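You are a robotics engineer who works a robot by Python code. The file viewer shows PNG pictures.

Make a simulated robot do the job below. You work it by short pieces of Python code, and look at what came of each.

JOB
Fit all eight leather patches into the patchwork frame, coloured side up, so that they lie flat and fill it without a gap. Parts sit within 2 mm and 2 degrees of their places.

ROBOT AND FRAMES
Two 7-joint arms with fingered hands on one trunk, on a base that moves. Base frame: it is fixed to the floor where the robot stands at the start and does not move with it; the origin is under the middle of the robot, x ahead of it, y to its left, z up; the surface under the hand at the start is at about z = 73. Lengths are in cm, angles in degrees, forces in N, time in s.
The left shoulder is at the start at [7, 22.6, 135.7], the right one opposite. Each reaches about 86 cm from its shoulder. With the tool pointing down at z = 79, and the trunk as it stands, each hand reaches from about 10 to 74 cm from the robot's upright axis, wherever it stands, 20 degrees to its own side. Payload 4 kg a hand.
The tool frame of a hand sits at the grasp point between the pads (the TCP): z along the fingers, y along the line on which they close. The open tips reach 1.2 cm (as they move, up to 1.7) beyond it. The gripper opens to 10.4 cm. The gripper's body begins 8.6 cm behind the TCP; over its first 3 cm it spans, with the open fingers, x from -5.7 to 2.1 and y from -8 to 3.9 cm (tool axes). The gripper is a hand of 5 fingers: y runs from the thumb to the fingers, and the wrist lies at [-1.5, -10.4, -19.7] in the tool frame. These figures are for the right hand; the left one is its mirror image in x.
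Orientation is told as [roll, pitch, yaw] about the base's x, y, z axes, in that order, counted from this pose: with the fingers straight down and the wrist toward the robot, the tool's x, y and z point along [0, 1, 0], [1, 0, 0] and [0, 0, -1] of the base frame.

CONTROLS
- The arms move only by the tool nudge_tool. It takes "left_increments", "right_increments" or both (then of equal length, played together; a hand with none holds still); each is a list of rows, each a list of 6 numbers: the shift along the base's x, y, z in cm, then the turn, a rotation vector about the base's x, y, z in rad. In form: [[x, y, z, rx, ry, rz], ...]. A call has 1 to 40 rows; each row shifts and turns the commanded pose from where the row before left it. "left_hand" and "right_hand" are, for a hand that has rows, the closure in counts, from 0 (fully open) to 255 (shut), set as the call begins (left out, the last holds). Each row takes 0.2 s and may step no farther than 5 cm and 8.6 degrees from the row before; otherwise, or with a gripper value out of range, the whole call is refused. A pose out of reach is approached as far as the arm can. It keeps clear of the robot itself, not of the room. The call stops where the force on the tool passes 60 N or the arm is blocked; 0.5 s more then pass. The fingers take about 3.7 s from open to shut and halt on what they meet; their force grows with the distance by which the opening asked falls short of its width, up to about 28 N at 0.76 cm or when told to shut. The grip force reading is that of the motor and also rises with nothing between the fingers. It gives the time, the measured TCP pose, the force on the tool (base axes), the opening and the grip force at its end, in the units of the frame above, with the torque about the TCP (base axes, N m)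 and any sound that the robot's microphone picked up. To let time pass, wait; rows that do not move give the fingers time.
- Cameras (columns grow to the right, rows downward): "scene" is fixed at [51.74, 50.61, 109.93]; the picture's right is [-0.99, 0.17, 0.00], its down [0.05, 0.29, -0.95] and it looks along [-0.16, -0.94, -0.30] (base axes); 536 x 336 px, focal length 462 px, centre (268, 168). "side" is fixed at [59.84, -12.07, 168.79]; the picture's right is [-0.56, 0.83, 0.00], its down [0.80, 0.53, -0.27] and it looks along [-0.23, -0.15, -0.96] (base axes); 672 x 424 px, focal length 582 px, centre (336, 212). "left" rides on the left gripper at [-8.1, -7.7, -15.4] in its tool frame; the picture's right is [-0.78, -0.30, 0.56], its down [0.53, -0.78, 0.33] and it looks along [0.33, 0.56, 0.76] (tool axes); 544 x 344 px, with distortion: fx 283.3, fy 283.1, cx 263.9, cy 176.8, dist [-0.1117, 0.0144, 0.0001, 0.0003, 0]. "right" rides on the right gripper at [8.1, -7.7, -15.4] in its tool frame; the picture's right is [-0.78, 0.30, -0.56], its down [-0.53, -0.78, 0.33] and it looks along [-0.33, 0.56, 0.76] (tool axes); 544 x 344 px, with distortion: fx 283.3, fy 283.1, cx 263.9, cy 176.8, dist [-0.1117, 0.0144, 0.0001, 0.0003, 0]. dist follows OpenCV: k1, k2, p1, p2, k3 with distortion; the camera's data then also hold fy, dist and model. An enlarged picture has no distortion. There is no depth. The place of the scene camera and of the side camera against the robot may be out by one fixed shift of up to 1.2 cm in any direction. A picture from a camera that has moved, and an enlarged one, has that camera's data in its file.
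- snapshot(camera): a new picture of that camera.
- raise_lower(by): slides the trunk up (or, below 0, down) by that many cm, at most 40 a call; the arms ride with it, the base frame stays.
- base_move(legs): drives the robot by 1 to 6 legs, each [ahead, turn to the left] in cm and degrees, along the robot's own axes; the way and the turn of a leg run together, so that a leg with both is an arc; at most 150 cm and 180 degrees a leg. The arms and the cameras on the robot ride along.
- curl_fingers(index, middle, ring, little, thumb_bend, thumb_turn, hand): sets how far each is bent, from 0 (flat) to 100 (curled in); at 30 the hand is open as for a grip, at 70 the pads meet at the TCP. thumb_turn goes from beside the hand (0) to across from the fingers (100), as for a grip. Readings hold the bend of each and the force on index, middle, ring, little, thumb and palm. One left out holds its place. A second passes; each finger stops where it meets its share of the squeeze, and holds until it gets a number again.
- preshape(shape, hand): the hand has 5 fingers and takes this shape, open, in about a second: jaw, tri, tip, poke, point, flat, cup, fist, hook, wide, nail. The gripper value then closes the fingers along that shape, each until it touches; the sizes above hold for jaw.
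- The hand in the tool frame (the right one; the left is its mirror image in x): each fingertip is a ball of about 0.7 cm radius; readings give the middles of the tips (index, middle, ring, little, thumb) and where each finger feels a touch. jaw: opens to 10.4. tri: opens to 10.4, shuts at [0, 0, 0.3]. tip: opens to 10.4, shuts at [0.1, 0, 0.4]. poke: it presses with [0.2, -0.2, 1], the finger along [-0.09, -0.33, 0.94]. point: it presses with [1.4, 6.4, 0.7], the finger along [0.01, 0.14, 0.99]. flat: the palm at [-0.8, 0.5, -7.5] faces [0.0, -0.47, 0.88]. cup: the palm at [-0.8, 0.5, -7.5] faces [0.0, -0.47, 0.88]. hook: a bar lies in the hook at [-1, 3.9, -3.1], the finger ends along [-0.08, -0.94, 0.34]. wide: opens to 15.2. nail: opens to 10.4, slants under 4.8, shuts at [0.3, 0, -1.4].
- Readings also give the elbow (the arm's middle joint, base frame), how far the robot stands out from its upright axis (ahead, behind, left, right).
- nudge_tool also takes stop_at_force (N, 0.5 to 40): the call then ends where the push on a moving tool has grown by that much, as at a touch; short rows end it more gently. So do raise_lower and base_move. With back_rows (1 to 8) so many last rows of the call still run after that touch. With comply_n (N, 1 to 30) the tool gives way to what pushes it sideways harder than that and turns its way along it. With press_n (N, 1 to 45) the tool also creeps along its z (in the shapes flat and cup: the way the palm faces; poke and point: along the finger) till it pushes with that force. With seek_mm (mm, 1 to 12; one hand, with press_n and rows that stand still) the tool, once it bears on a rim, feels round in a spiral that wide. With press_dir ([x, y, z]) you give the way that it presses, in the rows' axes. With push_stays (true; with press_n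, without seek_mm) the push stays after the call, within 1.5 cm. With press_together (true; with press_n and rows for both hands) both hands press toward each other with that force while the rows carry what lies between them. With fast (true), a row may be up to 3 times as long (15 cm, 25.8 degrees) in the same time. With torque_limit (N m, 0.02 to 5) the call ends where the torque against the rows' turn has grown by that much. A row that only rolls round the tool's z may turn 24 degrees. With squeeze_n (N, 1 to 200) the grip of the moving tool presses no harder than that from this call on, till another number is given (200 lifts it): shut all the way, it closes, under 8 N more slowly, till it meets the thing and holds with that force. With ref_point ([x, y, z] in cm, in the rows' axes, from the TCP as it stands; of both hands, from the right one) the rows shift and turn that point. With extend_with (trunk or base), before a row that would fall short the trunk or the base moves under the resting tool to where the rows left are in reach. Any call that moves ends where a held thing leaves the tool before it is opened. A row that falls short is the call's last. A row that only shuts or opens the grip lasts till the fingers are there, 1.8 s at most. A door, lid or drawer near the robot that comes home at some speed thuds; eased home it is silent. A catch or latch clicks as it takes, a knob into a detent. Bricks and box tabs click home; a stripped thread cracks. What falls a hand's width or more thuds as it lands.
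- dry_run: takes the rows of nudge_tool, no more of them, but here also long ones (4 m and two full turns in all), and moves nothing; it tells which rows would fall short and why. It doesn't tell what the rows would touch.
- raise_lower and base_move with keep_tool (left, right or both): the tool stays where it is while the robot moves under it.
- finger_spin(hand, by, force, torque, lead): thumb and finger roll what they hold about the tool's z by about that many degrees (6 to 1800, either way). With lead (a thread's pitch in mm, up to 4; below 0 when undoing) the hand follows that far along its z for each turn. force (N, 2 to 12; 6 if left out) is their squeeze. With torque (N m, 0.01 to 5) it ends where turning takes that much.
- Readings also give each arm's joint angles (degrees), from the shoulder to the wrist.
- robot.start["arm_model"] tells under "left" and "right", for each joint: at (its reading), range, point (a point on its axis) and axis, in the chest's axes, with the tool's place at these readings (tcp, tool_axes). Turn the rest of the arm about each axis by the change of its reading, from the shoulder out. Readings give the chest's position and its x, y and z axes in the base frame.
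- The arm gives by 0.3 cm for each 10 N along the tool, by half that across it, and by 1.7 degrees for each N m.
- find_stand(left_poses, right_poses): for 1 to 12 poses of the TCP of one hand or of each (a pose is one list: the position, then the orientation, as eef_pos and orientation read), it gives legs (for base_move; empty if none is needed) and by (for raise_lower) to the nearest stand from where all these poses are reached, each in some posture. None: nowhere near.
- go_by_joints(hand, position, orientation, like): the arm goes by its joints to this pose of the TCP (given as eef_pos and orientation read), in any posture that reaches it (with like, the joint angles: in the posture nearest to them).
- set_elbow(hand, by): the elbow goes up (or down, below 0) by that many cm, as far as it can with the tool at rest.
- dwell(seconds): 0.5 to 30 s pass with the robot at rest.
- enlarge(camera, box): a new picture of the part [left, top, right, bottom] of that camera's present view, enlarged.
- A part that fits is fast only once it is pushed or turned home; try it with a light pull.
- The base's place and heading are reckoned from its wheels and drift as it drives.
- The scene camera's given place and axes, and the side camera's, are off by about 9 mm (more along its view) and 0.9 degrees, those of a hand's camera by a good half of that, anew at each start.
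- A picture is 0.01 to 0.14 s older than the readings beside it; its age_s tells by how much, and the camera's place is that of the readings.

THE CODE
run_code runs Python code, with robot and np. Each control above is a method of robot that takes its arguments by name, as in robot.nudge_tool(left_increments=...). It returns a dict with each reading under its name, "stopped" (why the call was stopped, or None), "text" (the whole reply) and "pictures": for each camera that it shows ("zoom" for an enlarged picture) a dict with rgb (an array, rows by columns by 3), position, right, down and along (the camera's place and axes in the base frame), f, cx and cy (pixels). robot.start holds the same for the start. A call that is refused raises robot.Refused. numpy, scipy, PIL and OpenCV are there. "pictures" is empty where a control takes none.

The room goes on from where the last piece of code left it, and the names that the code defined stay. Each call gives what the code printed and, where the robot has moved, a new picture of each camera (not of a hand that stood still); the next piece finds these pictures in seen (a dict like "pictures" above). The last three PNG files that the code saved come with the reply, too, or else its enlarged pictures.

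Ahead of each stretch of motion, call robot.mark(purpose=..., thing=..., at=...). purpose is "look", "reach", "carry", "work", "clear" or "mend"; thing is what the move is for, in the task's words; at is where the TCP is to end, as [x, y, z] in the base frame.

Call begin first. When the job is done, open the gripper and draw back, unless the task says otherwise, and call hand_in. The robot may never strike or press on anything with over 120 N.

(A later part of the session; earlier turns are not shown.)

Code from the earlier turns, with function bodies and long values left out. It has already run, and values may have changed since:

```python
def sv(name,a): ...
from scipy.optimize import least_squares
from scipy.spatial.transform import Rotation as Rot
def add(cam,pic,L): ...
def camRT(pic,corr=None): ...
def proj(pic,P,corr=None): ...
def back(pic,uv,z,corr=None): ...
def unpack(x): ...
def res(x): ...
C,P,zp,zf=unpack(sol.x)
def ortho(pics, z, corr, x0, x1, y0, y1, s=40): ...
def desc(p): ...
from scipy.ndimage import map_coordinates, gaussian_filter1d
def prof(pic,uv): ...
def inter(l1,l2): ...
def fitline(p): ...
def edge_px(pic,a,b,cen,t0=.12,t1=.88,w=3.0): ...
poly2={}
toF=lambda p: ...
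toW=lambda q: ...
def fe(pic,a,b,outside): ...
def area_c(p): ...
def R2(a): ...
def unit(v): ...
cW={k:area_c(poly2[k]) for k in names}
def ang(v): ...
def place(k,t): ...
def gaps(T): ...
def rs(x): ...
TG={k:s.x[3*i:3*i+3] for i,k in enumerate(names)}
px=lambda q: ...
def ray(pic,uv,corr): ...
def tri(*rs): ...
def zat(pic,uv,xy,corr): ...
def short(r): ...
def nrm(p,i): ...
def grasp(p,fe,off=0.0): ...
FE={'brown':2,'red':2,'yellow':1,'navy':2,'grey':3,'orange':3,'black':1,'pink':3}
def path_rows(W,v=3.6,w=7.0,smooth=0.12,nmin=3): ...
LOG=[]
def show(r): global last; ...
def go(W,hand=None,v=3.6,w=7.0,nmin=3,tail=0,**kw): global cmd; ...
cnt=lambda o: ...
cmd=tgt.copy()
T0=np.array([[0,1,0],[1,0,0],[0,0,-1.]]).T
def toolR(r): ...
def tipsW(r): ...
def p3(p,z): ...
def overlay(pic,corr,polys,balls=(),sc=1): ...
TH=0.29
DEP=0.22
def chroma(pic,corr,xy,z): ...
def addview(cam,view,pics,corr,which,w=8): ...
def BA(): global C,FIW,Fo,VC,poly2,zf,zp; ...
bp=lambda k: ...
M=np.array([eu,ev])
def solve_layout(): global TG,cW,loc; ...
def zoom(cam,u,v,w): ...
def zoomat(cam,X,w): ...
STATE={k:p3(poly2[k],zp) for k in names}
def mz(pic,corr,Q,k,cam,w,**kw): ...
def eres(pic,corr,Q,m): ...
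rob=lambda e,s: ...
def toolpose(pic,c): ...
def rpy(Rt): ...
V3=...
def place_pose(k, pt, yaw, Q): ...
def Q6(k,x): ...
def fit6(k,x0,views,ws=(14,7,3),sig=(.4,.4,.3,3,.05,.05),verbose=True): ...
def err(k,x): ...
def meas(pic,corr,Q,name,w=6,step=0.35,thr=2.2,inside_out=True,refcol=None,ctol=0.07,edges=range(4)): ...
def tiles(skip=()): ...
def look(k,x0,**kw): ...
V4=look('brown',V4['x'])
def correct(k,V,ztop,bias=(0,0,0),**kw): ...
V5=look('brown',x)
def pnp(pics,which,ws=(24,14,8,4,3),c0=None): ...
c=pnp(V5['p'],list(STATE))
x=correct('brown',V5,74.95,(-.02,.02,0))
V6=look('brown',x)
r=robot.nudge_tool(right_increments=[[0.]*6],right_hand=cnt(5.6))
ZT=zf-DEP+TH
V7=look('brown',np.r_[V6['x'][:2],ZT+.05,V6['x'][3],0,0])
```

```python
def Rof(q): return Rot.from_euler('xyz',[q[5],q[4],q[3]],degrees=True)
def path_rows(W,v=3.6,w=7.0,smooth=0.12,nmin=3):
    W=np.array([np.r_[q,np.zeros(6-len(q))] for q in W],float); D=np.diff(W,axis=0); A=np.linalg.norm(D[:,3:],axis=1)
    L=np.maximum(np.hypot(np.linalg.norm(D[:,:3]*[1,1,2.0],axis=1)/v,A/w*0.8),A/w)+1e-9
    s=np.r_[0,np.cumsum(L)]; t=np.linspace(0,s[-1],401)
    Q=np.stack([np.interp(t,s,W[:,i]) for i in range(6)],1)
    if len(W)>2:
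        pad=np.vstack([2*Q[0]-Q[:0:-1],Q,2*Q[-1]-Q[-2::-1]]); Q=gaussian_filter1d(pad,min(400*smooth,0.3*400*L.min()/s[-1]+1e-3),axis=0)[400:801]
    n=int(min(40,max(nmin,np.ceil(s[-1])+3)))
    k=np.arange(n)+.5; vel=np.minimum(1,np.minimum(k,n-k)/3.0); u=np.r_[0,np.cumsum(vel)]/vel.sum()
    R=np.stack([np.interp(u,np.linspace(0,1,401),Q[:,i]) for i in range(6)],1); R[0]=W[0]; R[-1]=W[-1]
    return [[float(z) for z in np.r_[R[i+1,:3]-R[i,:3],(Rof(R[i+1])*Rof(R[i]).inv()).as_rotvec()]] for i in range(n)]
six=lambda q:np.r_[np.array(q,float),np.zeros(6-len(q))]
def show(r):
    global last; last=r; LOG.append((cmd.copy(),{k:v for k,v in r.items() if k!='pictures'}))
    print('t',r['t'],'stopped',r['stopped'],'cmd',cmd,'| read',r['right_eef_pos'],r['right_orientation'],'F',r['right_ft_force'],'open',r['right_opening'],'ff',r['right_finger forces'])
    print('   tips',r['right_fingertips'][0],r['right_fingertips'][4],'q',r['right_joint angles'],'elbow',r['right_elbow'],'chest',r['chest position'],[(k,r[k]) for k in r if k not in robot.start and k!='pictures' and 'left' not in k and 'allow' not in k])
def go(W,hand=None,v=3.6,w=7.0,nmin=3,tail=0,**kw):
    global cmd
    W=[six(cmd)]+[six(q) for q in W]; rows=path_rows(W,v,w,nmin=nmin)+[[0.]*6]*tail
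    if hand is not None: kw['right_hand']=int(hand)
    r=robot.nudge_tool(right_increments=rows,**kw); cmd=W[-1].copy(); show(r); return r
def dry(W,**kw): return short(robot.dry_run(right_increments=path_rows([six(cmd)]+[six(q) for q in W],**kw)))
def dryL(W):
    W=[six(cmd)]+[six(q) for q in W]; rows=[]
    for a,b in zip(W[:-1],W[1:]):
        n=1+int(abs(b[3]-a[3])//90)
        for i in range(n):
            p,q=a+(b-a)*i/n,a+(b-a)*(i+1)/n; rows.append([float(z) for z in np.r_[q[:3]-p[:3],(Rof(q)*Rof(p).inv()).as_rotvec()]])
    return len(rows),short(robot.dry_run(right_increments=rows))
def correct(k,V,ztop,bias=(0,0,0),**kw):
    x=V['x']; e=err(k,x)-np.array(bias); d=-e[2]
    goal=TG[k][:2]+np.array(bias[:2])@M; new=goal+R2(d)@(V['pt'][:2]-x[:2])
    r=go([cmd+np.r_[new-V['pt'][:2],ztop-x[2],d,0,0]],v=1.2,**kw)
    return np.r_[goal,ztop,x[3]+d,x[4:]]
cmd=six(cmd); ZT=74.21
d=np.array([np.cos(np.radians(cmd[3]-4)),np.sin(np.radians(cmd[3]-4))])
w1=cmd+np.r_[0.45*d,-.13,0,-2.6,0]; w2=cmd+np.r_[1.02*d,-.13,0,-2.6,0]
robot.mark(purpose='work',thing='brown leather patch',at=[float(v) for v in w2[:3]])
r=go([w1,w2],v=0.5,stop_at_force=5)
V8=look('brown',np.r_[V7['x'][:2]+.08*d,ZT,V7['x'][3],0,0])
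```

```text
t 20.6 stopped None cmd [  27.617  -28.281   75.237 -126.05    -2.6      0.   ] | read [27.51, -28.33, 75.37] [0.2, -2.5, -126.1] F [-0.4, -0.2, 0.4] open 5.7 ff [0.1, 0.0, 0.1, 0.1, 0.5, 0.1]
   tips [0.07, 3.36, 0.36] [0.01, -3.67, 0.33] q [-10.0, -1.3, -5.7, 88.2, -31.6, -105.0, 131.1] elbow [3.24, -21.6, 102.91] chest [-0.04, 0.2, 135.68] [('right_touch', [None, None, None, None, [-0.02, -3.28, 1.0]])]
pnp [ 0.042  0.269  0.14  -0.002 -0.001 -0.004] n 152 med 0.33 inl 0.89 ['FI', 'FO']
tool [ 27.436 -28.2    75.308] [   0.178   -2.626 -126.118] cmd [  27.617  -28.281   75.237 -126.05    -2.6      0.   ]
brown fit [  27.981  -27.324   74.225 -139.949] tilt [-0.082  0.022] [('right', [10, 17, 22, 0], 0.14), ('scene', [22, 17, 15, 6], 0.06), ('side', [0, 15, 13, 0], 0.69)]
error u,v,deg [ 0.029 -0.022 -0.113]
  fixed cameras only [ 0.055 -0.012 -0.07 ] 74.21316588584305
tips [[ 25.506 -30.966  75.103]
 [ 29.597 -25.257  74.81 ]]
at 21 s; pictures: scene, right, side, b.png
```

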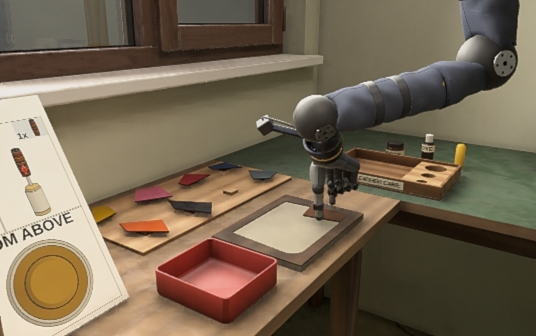

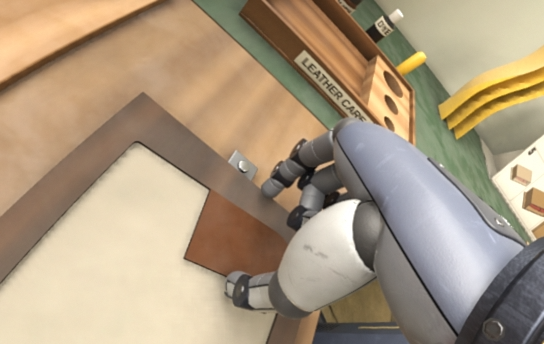

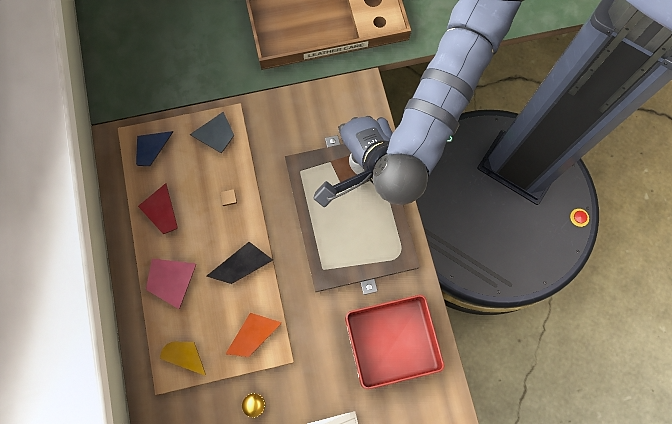

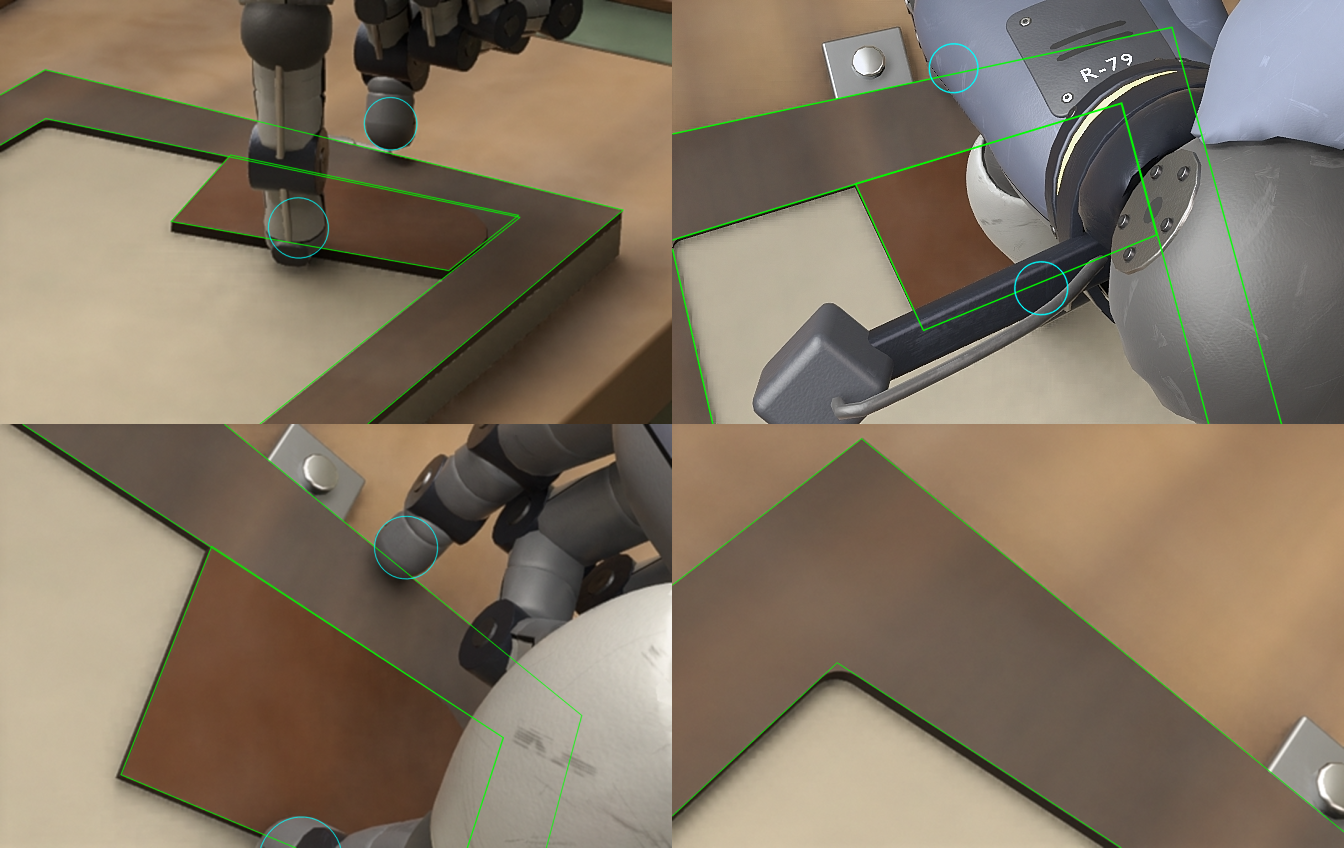

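```python
POSE={'brown':np.r_[TG['brown'][:2]+np.array([.05,-.015])@M,ZT,TG['brown'][2]-.08,0,0]}; STATE['brown']=Q6('brown',POSE['brown'])
OFF=np.array([-.06,.10]); 
def pick_place(k,off=0.0,yawref=0):
    g=grasp(poly2[k],FE[k],off); y=np.array([np.cos(np.radians(g['yaw'])),np.sin(np.radians(g['yaw']))])
    pt=g['mid']+.05*y; xy,yw=place_pose(k,pt,g['yaw'],poly2[k])
    return g,np.r_[pt-OFF,75.3,g['yaw'],0,0],np.r_[xy-OFF,75.85,yw,0,0]
up=lambda q,z:np.r_[q[:2],z,q[3],0,0]
print(grasp(poly2['navy'],2,-.7),grasp(poly2['navy'],2,.7))
for k,o in (('red',0),('navy',-.7),('yellow',0),('orange',0)):
    g,a,b=pick_place(k,o); print(k,a,b,dryL([up(cmd,78.3),up(a,78),a,up(a,78),up(b,78),b]))
```

```text
{'mid': array([ 46.006, -58.82 ]), 'yaw': np.float64(37.27773022439554), 'w': np.float64(5.708865444153372), 'mf': (np.float64(0.7173894659141883), np.float64(1.6320165795016874)), 'mt': (np.float64(1.5919536810247703), np.float64(4.606269632430663))} {'mid': array([ 45.158, -57.706]), 'yaw': np.float64(37.27773022439554), 'w': np.float64(5.966145881412575), 'mf': (np.float64(0.6885082209211926), np.float64(3.037914266337068)), 'mt': (np.float64(2.997851367860154), np.float64(3.200371945595279))}
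red [ 53.296 -50.305  75.3   -25.311   0.      0.   ] [  41.951  -20.669   75.85  -125.056    0.       0.   ] (8, ['every row is in reach'])
navy [ 46.106 -58.89   75.3    37.278   0.      0.   ] [ 33.084 -32.071  75.85  -37.539   0.      0.   ] (7, ['right hand would fall short: row 3, 4, 5 (row 3: the arm is stretched; short by 1.5 cm and 6.0 degrees; another posture of the arm reaches the last pose; with extend_with the robot looks for a place from which the rows are in reac'])
yellow [ 69.6   -32.756  75.3    23.191   0.      0.   ] [  38.088  -15.914   75.85  -146.688    0.       0.   ] (8, ['right hand would fall short: row 3, 4, 5, 6, 7 (row 3: the arm is stretched; short by 2.9 cm and 10.0 degrees; another posture of the arm reaches the last pose; with extend_with the robot looks for a place from which the rows are '])
orange [ 61.109 -25.523  75.3   -92.686   0.      0.   ] [ 36.243 -28.148  75.85   27.554   0.      0.   ] (7, ['right hand would fall short: row 2, 3, 4 (row 2: the arm is stretched; short by 2.4 cm and 2.0 degrees; another posture of the arm reaches the last pose; with extend_with the robot looks for a place from which the rows are in reac'])
at 21 s; pictures: scene, side
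```

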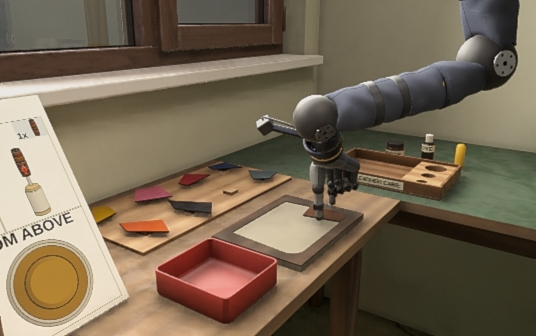

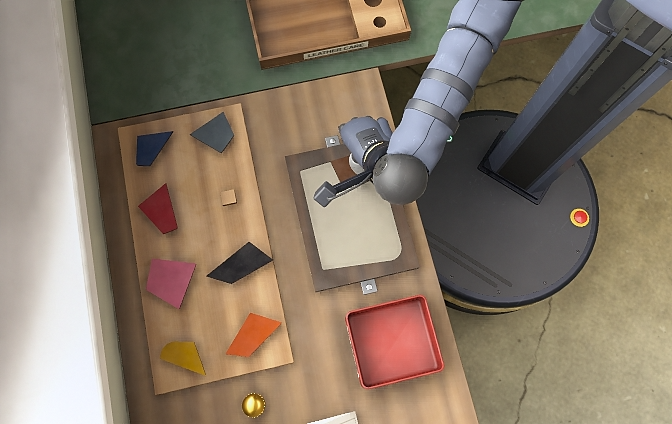

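```python
fl=lambda q:[round(float(v),2) for v in q[:3]]
g,a,b=pick_place('red')
robot.mark(purpose='reach',thing='red leather patch',at=fl(a))
r=go([up(cmd,78.3)-np.r_[.6*d,0,0,0,0],up(a,78.3),a],hand=cnt(g['w']+1.7))
x0=np.r_[cW['red'],zp,0,0,0]
V=look('red',x0)
def rel(k,V,g):
    tw=V['tw']; y=V['Rt'][:2,1]; x=V['Rt'][:2,0]
    print('grip mid in tool x,y',(g['mid']-V['pt'][:2])@x,(g['mid']-V['pt'][:2])@y,'z',V['pt'][2],'yaw err',rpy(V['Rt'])[2]-g['yaw'])
def lookpick(k,g):
    V=dict(r=last,p=tiles(),sc=zoomat('scene',[*cW[k],zp+1],90))
    c=pnp(V['p'],list(STATE)); pt,Rt=toolpose(V['p'][0],c); print('tool',pt,rpy(Rt),'-cmd',pt-cmd[:3])
    tw=pt+np.array(last['right_fingertips'])@Rt.T; B=[(tw[0],.7),(tw[4],.75)]; V.update(c=c,pt=pt,Rt=Rt,tw=tw); rel(k,V,g)
    sv('b.png',np.hstack([overlay(V['sc'],C['scene'],STATE.values(),B),overlay(V['p'][0],c,STATE.values(),B)[:336]])); return V
V=lookpick('red',g)
```

```text
t 25.3 stopped None cmd [ 53.296 -50.305  75.3   -25.311   0.      0.   ] | read [53.43, -50.58, 75.32] [-0.1, 0.0, -25.1] F [-0.1, -0.5, -0.5] open 6.2 ff [0.1, 0.0, 0.0, 0.0, 0.0, 0.0]
   tips [0.04, 3.74, 0.47] [0.01, -3.77, 0.31] q [19.1, 38.2, -28.6, 48.8, 27.1, -27.2, 34.1] elbow [17.54, -42.15, 111.23] chest [0.09, 0.07, 135.7] []
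pnp [-0.117  0.107  0.178  0.001 -0.002  0.001] n 147 med 0.06 inl 0.98 ['black', 'pink']
tool [ 53.436 -50.489  75.249] [ -0.272  -0.05  -25.149] cmd [ 53.296 -50.305  75.3   -25.311   0.      0.   ]
red fit [ 53.072 -50.134  74.815   0.005] tilt [-0.03   0.086] [('right', [20, 8, 10, 5], 0.05), ('scene', [20, 8, 16, 16], 0.06), ('side', [20, 8, 8, 0], 0.07)]
error u,v,deg [14.19  28.357 99.751]
  fixed cameras only [14.188 28.357 99.765] 74.81582966424232
tips [[ 56.838 -52.044  74.782]
 [ 50.028 -48.879  74.936]]
pnp [-0.134  0.118  0.181  0.    -0.003  0.   ] n 268 med 0.07 inl 0.98 ['black', 'navy', 'pink', 'red']
tool [ 53.439 -50.487  75.242] [ -0.281  -0.102 -25.16 ] -cmd [ 0.143 -0.182 -0.058]
grip mid in tool x,y 0.16925383788486048 -0.3536535340088735 z 75.2415650986084 yaw err 0.15053871341826763
at 25 s; pictures: scene, right, side, b.png
```

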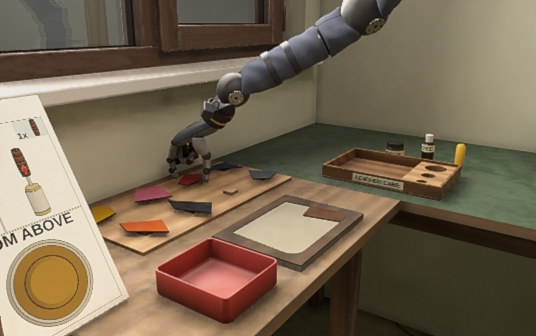

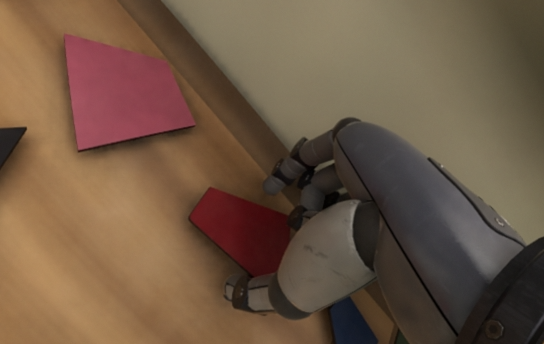

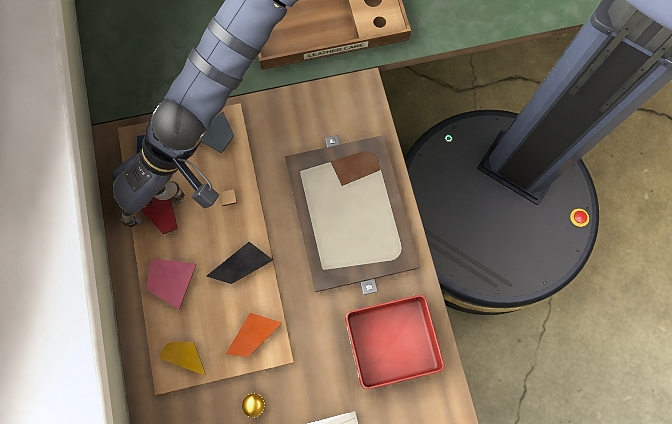

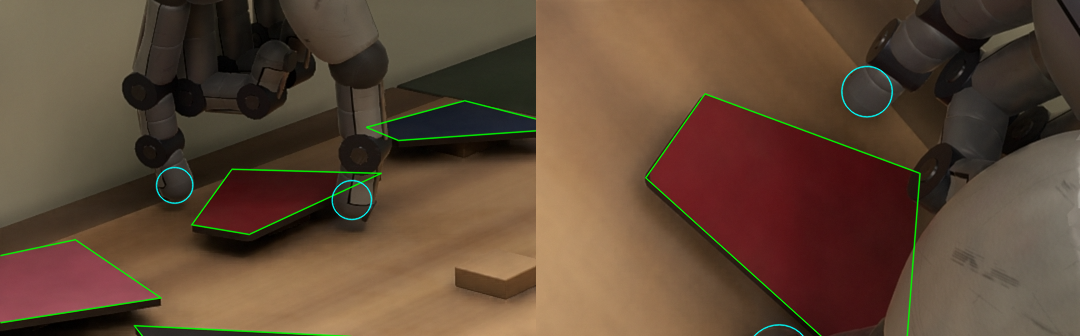

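```python
def close_on(k,V,g,sq=4,zt=75.22,dx=0.0):
    global cmd
    y=V['Rt'][:2,1]; x=V['Rt'][:2,0]
    dd=np.r_[g['mid']+.08*y+dx*x-V['pt'][:2],zt-V['pt'][2]]
    if np.linalg.norm(dd)<0.12: dd*=0
    assert np.linalg.norm(dd)<0.7
    r=robot.nudge_tool(right_increments=[[*map(float,dd),0.,0.,0.],[0.]*6,[0.]*6],right_hand=255,squeeze_n=sq); cmd=cmd+np.r_[dd,0,0,0]; show(r)
    if min(r['right_finger forces'][0],r['right_finger forces'][4])<0.6*sq:
        r=robot.nudge_tool(right_increments=[[0.]*6]*2); show(r)
    return min(r['right_finger forces'][0],r['right_finger forces'][4])>0.5*sq and abs(r['right_opening']-(g['w']-.35))<.4
ok=close_on('red',V,g); print(ok)
a1=zoom('right',245,225,180)
if ok:
    robot.mark(purpose='carry',thing='red leather patch',at=fl(b))
    r=go([up(cmd,78.0)],v=3)
    del STATE['red']
    V=look('red',np.r_[cW['red'],zp+2.7,0,0,0])
sv('a.png',np.hstack([a1['rgb'],zoom('right',245,225,180)['rgb']]))
```

```text
t 26.3 stopped None cmd [ 53.12  -50.035  75.278 -25.311   0.      0.   ] | read [53.33, -50.16, 75.39] [0.0, 0.0, -25.2] F [0.7, -0.1, 0.2] open 4.01 ff [1.2, 0.1, 0.0, 0.0, 1.0, 0.1]
   tips [-0.01, 2.61, 0.39] [0.0, -3.09, 0.35] q [18.3, 38.2, -28.1, 50.0, 25.9, -27.6, 35.2] elbow [16.74, -42.17, 111.05] chest [0.07, 0.07, 135.7] [('right_mean force', [-0.17, -0.04, -0.23]), ('right_touch', [[-0.1, 2.08, 0.48], None, None, None, [-0.14, -2.44, 0.45]])]
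t 27.1 stopped None cmd [ 53.12  -50.035  75.278 -25.311   0.      0.   ] | read [53.32, -50.16, 75.41] [0.0, 0.0, -25.2] F [-0.7, -0.4, 0.7] open 3.74 ff [3.9, 0.0, 0.1, 0.1, 3.7, 0.1]
   tips [0.02, 2.55, 0.43] [0.01, -2.95, 0.32] q [18.3, 38.2, -28.1, 50.0, 25.9, -27.7, 35.2] elbow [16.74, -42.17, 111.05] chest [0.06, 0.08, 135.7] [('right_mean force', [0.01, 0.11, 0.23]), ('right_touch', [[-0.03, 2.0, 0.42], None, None, None, [-0.15, -2.41, 0.57]])]
True
t 28.3 stopped stopped in row 5 (right hand): the held thing left the tool; the commanded pose is now the measured one cmd [ 53.12  -50.035  78.    -25.311   0.      0.   ] | read [53.14, -50.23, 78.0] [-0.1, 0.0, -25.2] F [-0.1, -0.1, 0.2] open 2.63 ff [0.0, 0.0, 0.0, 0.1, 0.0, 0.0]
   tips [-0.01, 1.77, 0.48] [0.0, -2.13, 0.28] q [15.6, 41.4, -26.3, 58.3, 25.3, -32.8, 37.6] elbow [15.49, -43.77, 111.92] chest [0.06, 0.07, 135.7] [('stopped in row 5 (right hand)', 'the held thing left the tool; the commanded pose is now the measured one')]
pnp [ 0.079 -0.008  0.152  0.001 -0.003  0.001] n 158 med 0.08 inl 1.0 ['black', 'pink', 'yellow']
tool [ 53.136 -50.178  77.941] [ -0.278  -0.079 -25.216] cmd [ 53.12  -50.035  78.    -25.311   0.      0.   ]
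red fit [ 53.075 -50.129  77.515   0.   ] tilt [0. 0.] []
error u,v,deg [14.184 28.355 99.746]
  fixed cameras only [14.184 28.355 99.746] 77.51545284855747
tips [[ 54.733 -50.943  77.463]
 [ 51.209 -49.272  77.658]]
at 29 s; pictures: scene, right, side, b.png, a.png
```

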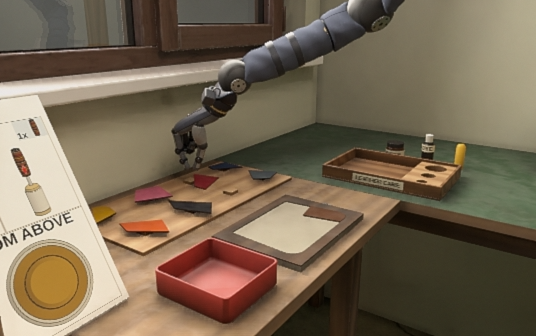

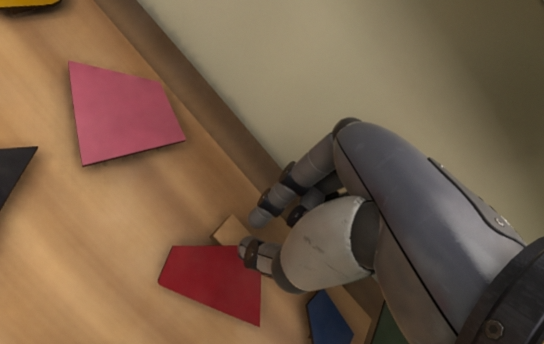

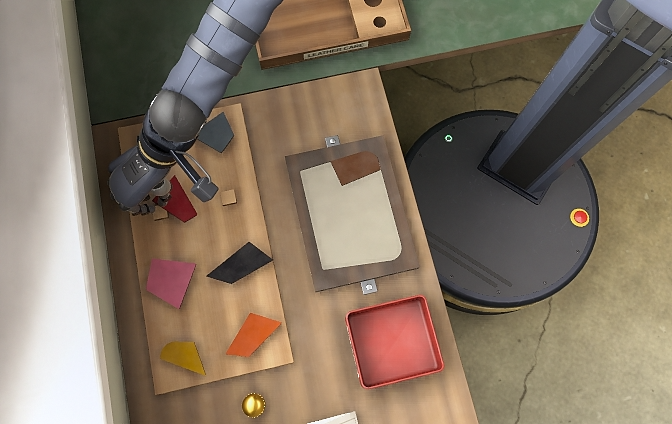

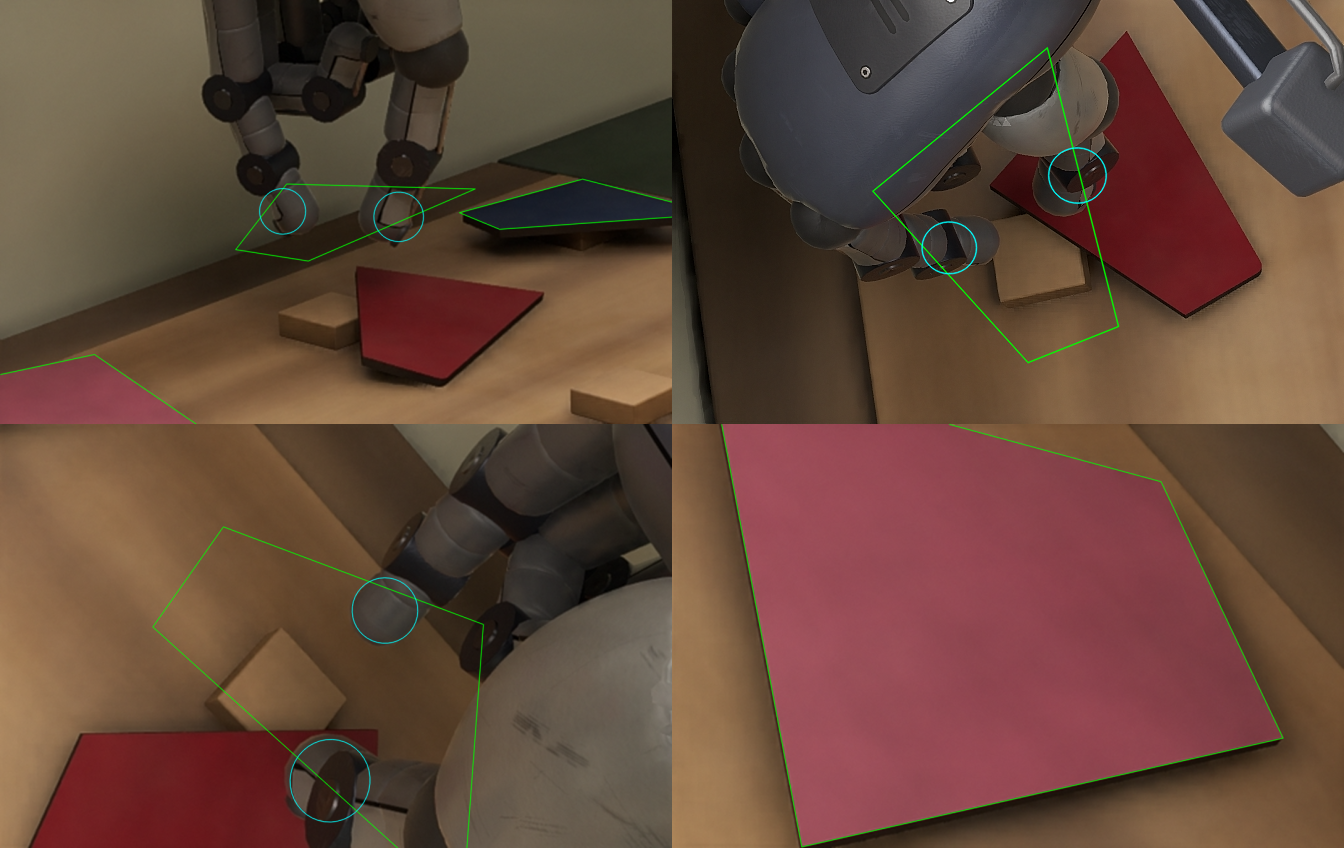

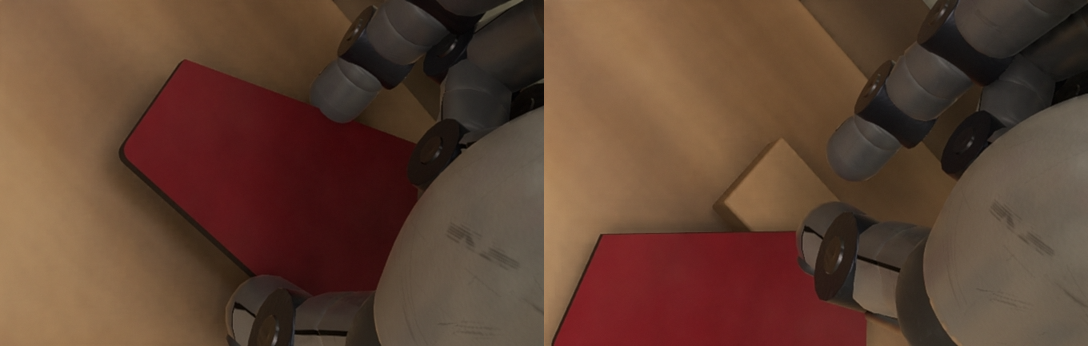

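```python
def fitc(k,obsl,x0,sig=(3,3,1,40,.5,.5)):
    x0=np.array(x0,float)
    f=lambda x:np.concatenate([(proj(pic,Q6(k,x)[i],c)[0]-uv) for pic,c,i,uv in obsl]+[(x-x0)/np.array(sig)])
    s=least_squares(f,x0); print(np.abs(s.fun).max()); return s.x
# in the grip, before the lift
x=fit6('red',np.r_[cW['red'],zp,0,0,0],[('right',a1,C['right'])],ws=(30,20,12,7,3),sig=(.6,.6,.2,5,.06,.06))
pt,Rt=toolpose(a1,C['right']); print('shift in tool',(x[:3]-np.r_[cW['red'],zp])@Rt,'centroid in tool',(x[:3]-pt)@Rt); print((Q6('red',x)-pt)@Rt)
x3=fit6('brown',np.r_[cW['brown'],zp,0,0,0],[('right',V3['p'][0],C['right'])],ws=(30,20,12,7,3),sig=(.6,.6,.2,5,.06,.06)); pt3,Rt3=toolpose(V3['p'][0],C['right']); print((Q6('brown',x3)-pt3)@Rt3)
print((Q6('brown',V6['x'])-V6['pt'])@V6['Rt'])
s=536/672
xr=fitc('red',[(V['sd'],C['side'],0,(455,31)),(V['sd'],C['side'],2,(513,315)),(V['sd'],C['side'],3,(318,185)),(V['sc'],C['scene'],0,(543*s,293*s)),(V['sc'],C['scene'],3,(356*s,267*s)),(V['sc'],C['scene'],2,(363*s,358*s))],np.r_[cW['red']+[-3,2],74.5,15,0,0])
pr=zoom('right',215,270,170)
xr=fit6('red',xr,[('right',pr,V['c'])]+V['vs'][1:],ws=(7,4,3)); Qr=Q6('red',xr); print(Qr,toF(Qr))
ped=back(V['sd'],[(322,222),(328,301),(412,284)],zp-TH,C['side']); print(ped)
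ped=back(V['p'][0],np.array([(281,628-424),(346,699-424),(216,700-424)])*544/672,zp-TH,V['c']); print(ped)
sv('a.png',np.hstack([overlay(a1,C['right'],[Q6('red',x)]),overlay(pr,V['c'],[Qr,ped])]))
sv('b.png',overlay(V['sc'],C['scene'],[],sc=2))
sv('c.png',overlay(V['sd'],C['side'],[ped],sc=2))
```

```text
red fit [ 53.103 -50.225  74.604   0.816] tilt [ 0.662 -1.965] [('right', [14, 8, 8, 1], 0.08)]
shift in tool [-0.074  0.065  0.212] centroid in tool [-0.112 -0.27   0.657]
[[-3.933 -3.19   0.843]
 [ 4.162 -1.412  0.558]
 [ 3.852  1.116  0.505]
 [-2.585  2.675  0.658]]
brown fit [ 44.779 -42.386  74.847   0.03 ] tilt [ 1.21  -0.864] [('right', [13, 17, 18, 0], 0.02)]
[[-3.803 -2.192  0.549]
 [ 3.494 -2.548  0.454]
 [ 3.747  2.284  0.35 ]
 [-4.35   1.914  0.471]]
[[-3.835 -2.219  0.492]
 [ 3.46  -2.622  0.513]
 [ 3.746  2.206  0.333]
 [-4.354  1.888  0.338]]
1.3326419399017482
red fit [ 50.283 -49.161  74.437  14.076] tilt [ -5.39 -11.85] [('right', [28, 8, 15, 15], 0.17), ('scene', [30, 8, 25, 22], 0.07), ('side', [31, 8, 11, 7], 0.07)]
[[ 46.687 -52.325  73.983]
 [ 50.092 -44.764  73.976]
 [ 52.443 -45.558  74.547]
 [ 52.579 -52.148  75.206]] [[13.021 27.868]
 [ 5.167 25.206]
 [ 4.146 27.468]
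 [ 8.876 32.059]]
[[ 53.3   -51.645  74.525]
 [ 54.998 -50.074  74.525]
 [ 53.31  -48.45   74.525]]
[[ 55.012 -50.042  74.525]
 [ 53.436 -51.74   74.525]
 [ 53.277 -48.399  74.525]]
at 29 s; pictures: a.png, b.png, c.png
```

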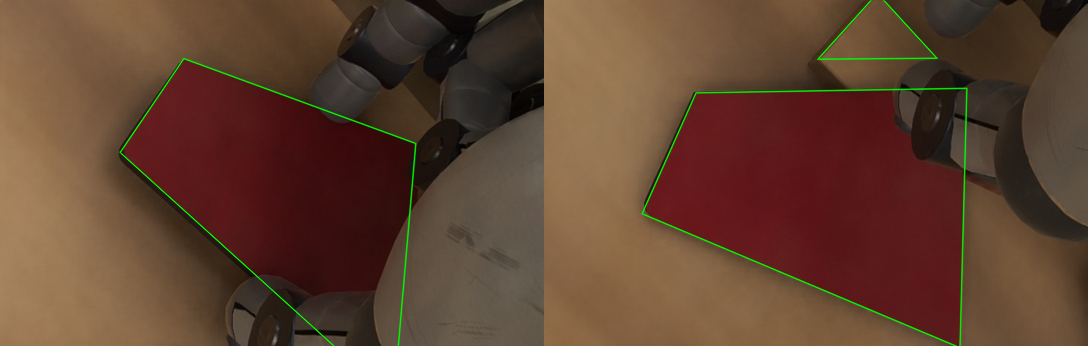

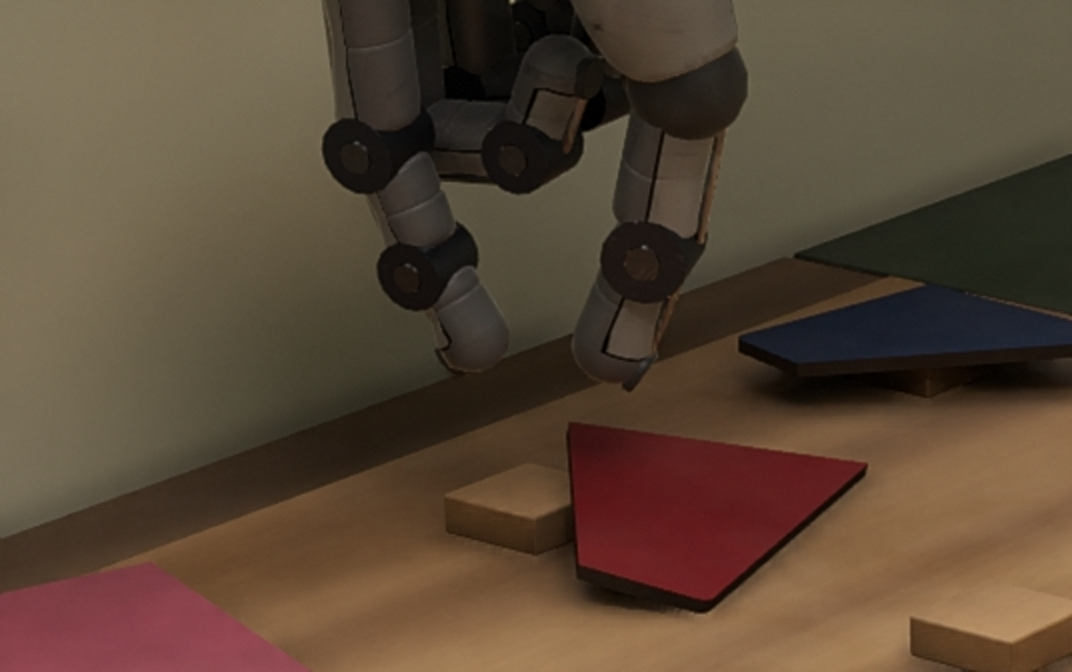

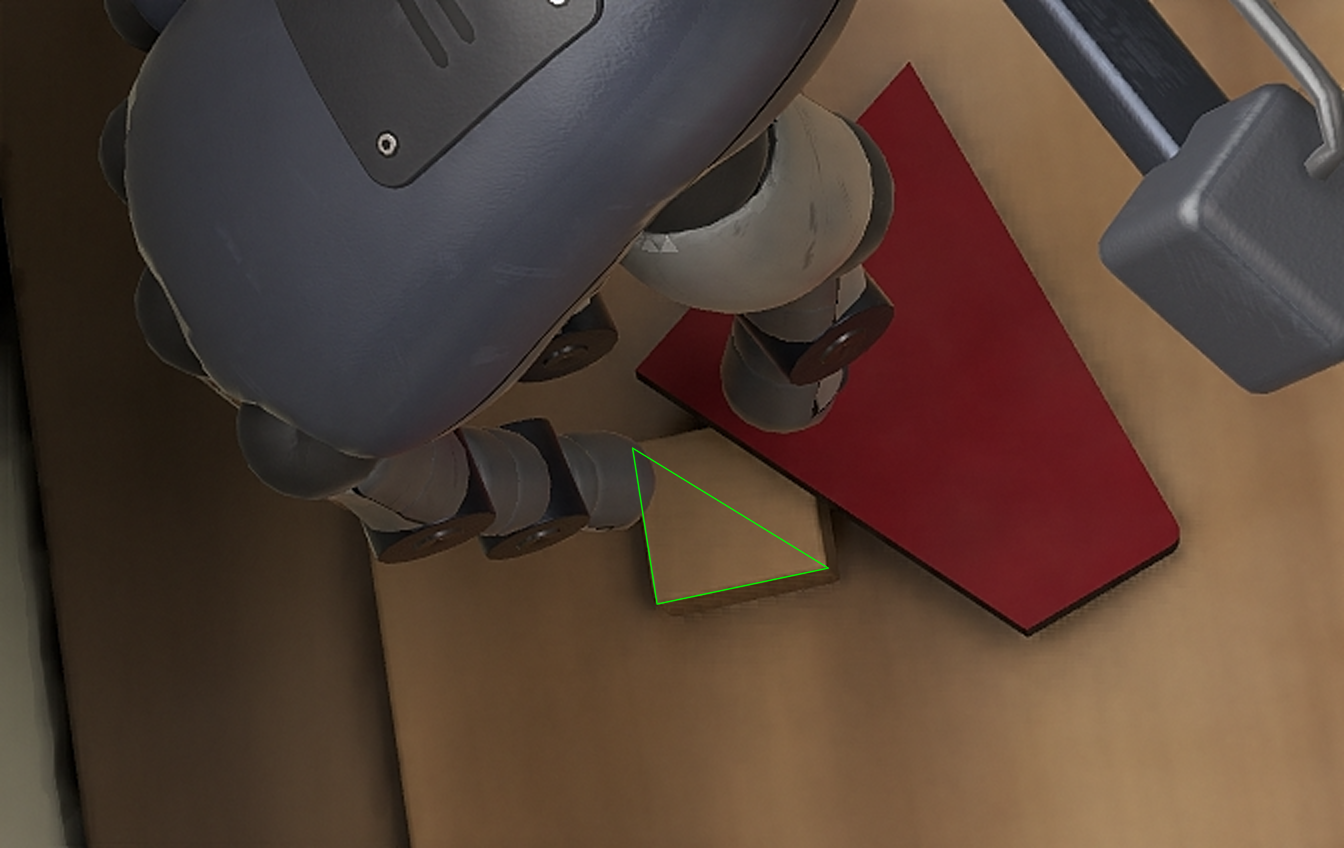

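```python
cmd=np.array([53.14,-50.2,77.98,-25.22,0,0])
PED=np.array([53.3,-50.05]); n=-nrm(Qr[:,:2],0); e=unit(PED-xr[:2])
cp=inter((xr[:2],e),(Qr[0,:2],unit(Qr[1,:2]-Qr[0,:2]))); th0=cp-.54*n; print(cp,th0,e,n)
def tcp_for(tipW,tipT,yaw,pitch=0,roll=0):
    q=np.r_[0,0,0,yaw,pitch,roll]; q[:3]=np.array(tipW)-Rof(q).apply(T0@np.array(tipT)); return q
thT=[0,-4.85,.25]
s0=tcp_for([*(th0-.6*e),74.75],thT,-11.2,-4)
print(s0,dry([s0+[0,0,2.2,0,0,0],s0]))
robot.mark(purpose='mend',thing='red leather patch',at=fl(s0))
r=go([s0+[0,0,2.2,0,0,0],s0],hand=cnt(8.2),v=0.65)
V=look('red',xr)
```

```text
[ 48.366 -48.596] [ 47.874 -48.374] [ 0.959 -0.283] [ 0.912 -0.411]
[ 52.027 -49.14   75.338 -11.2    -4.      0.   ] ['every row is in reach']
t 31.8 stopped None cmd [ 52.027 -49.14   75.338 -11.2    -4.      0.   ] | read [52.02, -49.08, 75.4] [-0.2, -4.0, -11.2] F [-0.1, 0.7, -0.5] open 8.56 ff [0.0, 0.1, 0.0, 0.0, 0.0, 0.0]
   tips [-0.04, 4.71, 0.4] [0.0, -4.93, 0.29] q [16.0, 44.1, -37.0, 53.5, 40.8, -16.0, 20.9] elbow [15.27, -44.58, 112.76] chest [0.06, 0.07, 135.7] []
pnp [-0.001 -0.037  0.023  0.002 -0.001 -0.003] n 185 med 0.1 inl 1.0 ['black', 'pink']
tool [ 52.089 -49.089  75.337] [ -0.294  -4.004 -11.222] cmd [ 52.027 -49.14   75.338 -11.2    -4.      0.   ]
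red fit [ 50.282 -49.159  74.44   13.984] tilt [ -5.35  -11.762] [('right', [10, 8, 10, 0], 0.08), ('scene', [20, 8, 24, 19], 0.06), ('side', [16, 8, 9, 0], 0.1)]
error u,v,deg [ 15.378  25.65  113.73 ]
  fixed cameras only [ 15.371  25.646 113.743] 74.44209398663294
tips [[ 56.717 -50.05   75.267]
 [ 47.285 -48.137  74.703]]
at 32 s; pictures: scene, right, side, b.png
```

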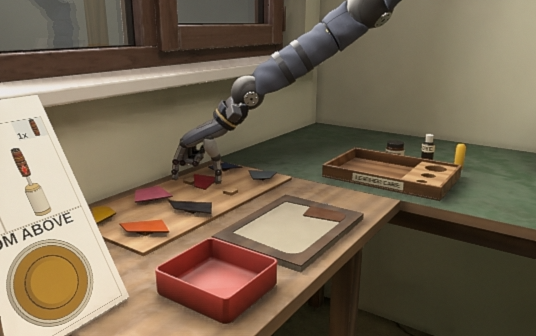

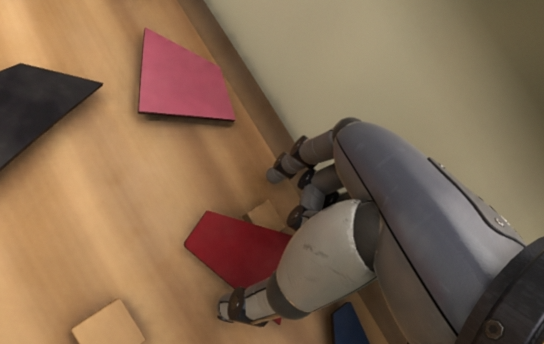

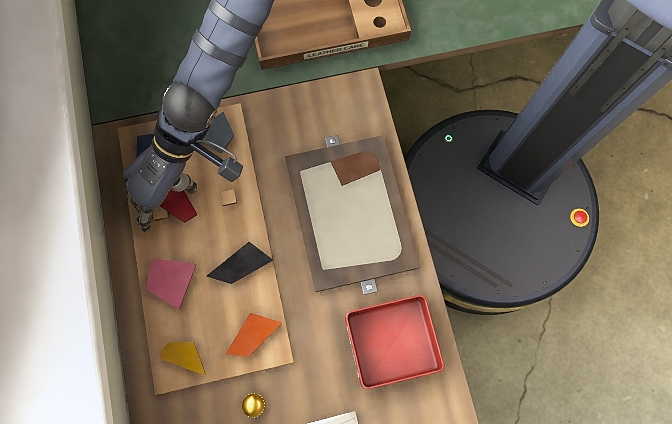

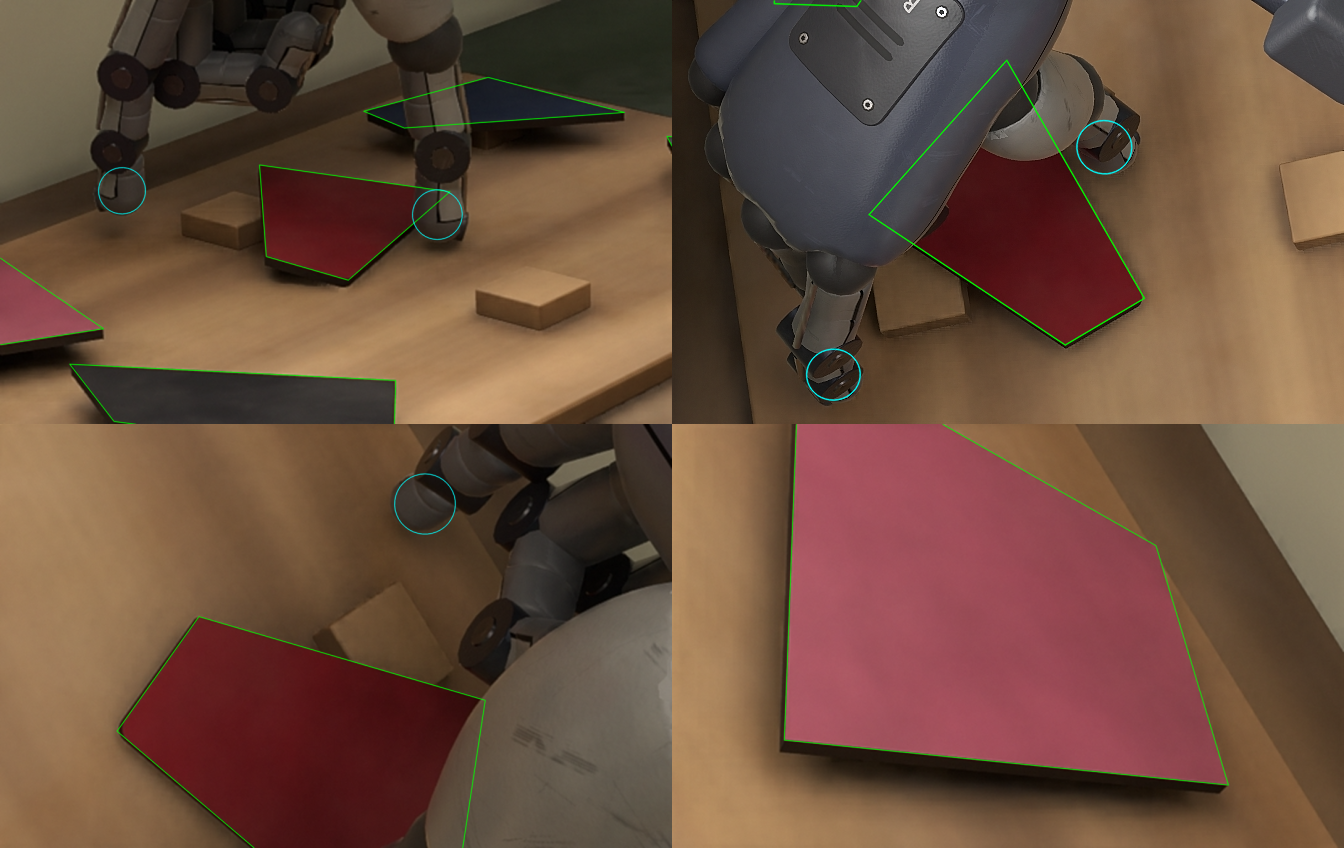

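```python
w1=cmd+np.r_[.35*e,-.18,0,0,0]+np.r_[0,-.05,0,0,0,0]; w2=w1+np.r_[2.55*e,0,0,0,0]
robot.mark(purpose='mend',thing='red leather patch',at=fl(w2))
r=go([w1,w2],v=0.35,stop_at_force=5)
pa=zoom('right',245,240,200); pb=zoomat('scene',[*PED,75],90); pc=zoomat('side',[*PED,75],112)
sv('a.png',np.hstack([pa['rgb'][:336],pb['rgb']])); sv('b.png',pc['rgb'])
```

```text
t 34.4 stopped None cmd [ 54.809 -50.011  75.158 -11.2    -4.      0.   ] | read [54.73, -49.99, 75.2] [-0.2, -3.8, -11.3] F [-0.5, 1.5, 0.3] open 8.47 ff [0.0, 0.0, 0.0, 0.0, 0.5, 0.0]
   tips [-0.04, 4.71, 0.4] [-0.08, -4.89, 0.29] q [25.3, 42.3, -47.1, 42.9, 57.0, -12.7, 9.3] elbow [19.16, -43.56, 113.28] chest [0.06, 0.08, 135.7] [('right_touch', [None, None, None, None, [-0.12, -4.47, 0.9]])]
at 34 s; pictures: scene, right, side, a.png, b.png
```

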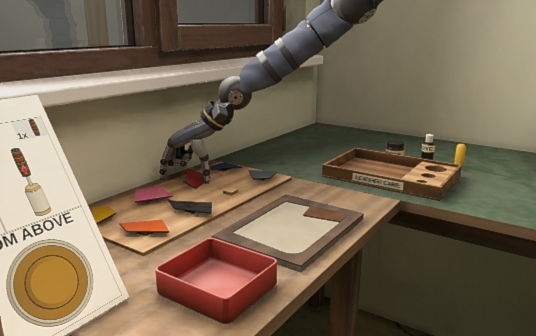

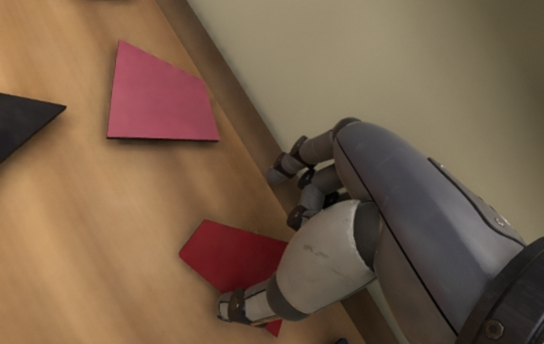

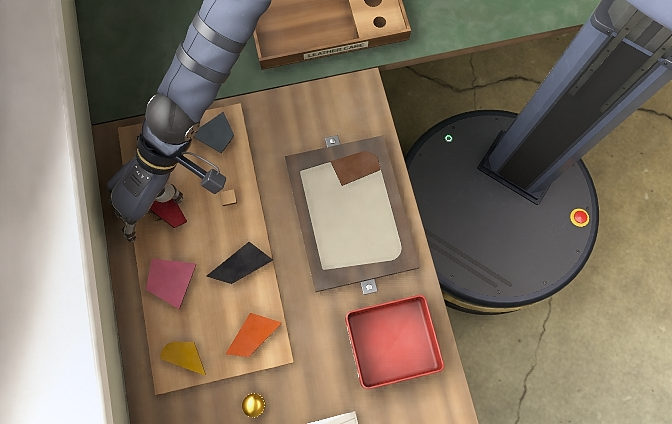

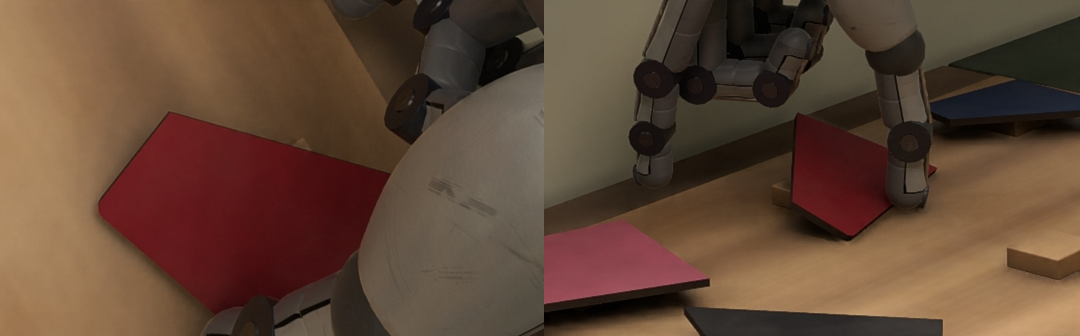

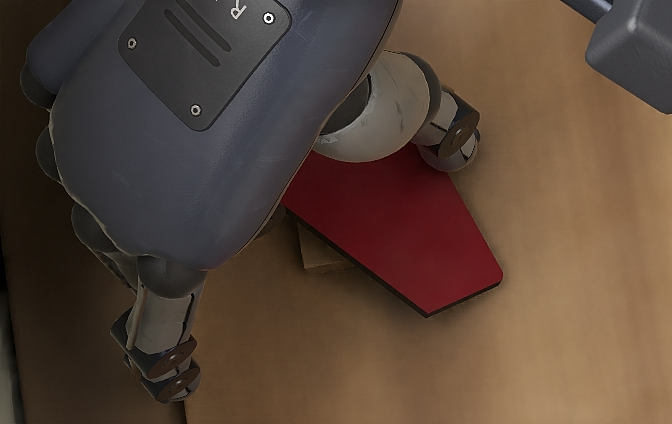

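```python
xr=fitc('red',[(pa,C['right'],2,(169,112)),(pc,C['side'],2,(427,313)),(pb,C['scene'],0,(938-544,168)),(pb,C['scene'],3,(799-544,113)),(pb,C['scene'],2,(793-544,203))],np.r_[52.2,-49.8,75,14,-.15,-.35])
V=look('red',xr); xr=V['x']; print(Q6('red',xr))
com=xr[:3]+Rot.from_rotvec([xr[4],xr[5],0]).apply([0,0,-TH/2]); print('com from block centre (u,v)',toF(com)-toF(PED))
```

```text
3.6570581413066066
pnp [-0.12   0.151  0.063  0.002 -0.002 -0.001] n 178 med 0.15 inl 1.0 ['black', 'pink']
tool [ 54.767 -50.022  75.148] [ -0.212  -3.956 -11.259] cmd [ 54.809 -50.011  75.158 -11.2    -4.      0.   ]
red fit [ 51.995 -49.757  74.935  13.436] tilt [-12.435 -26.741] [('right', [6, 8, 8, 0], 0.21), ('scene', [14, 8, 23, 15], 0.08), ('side', [15, 8, 9, 0], 0.07)]
error u,v,deg [ 14.648  27.311 113.182]
  fixed cameras only [ 14.636  27.305 113.185] 74.94149236872057
tips [[ 59.394 -50.986  75.074]
 [ 49.986 -49.153  74.521]]
[[ 48.554 -52.97   73.937]
 [ 52.044 -45.447  73.933]
 [ 54.148 -46.156  75.181]
 [ 53.936 -52.62   76.614]]
com from block centre (u,v) [ 0.653 -1.087]
at 34 s; pictures: b.png
```

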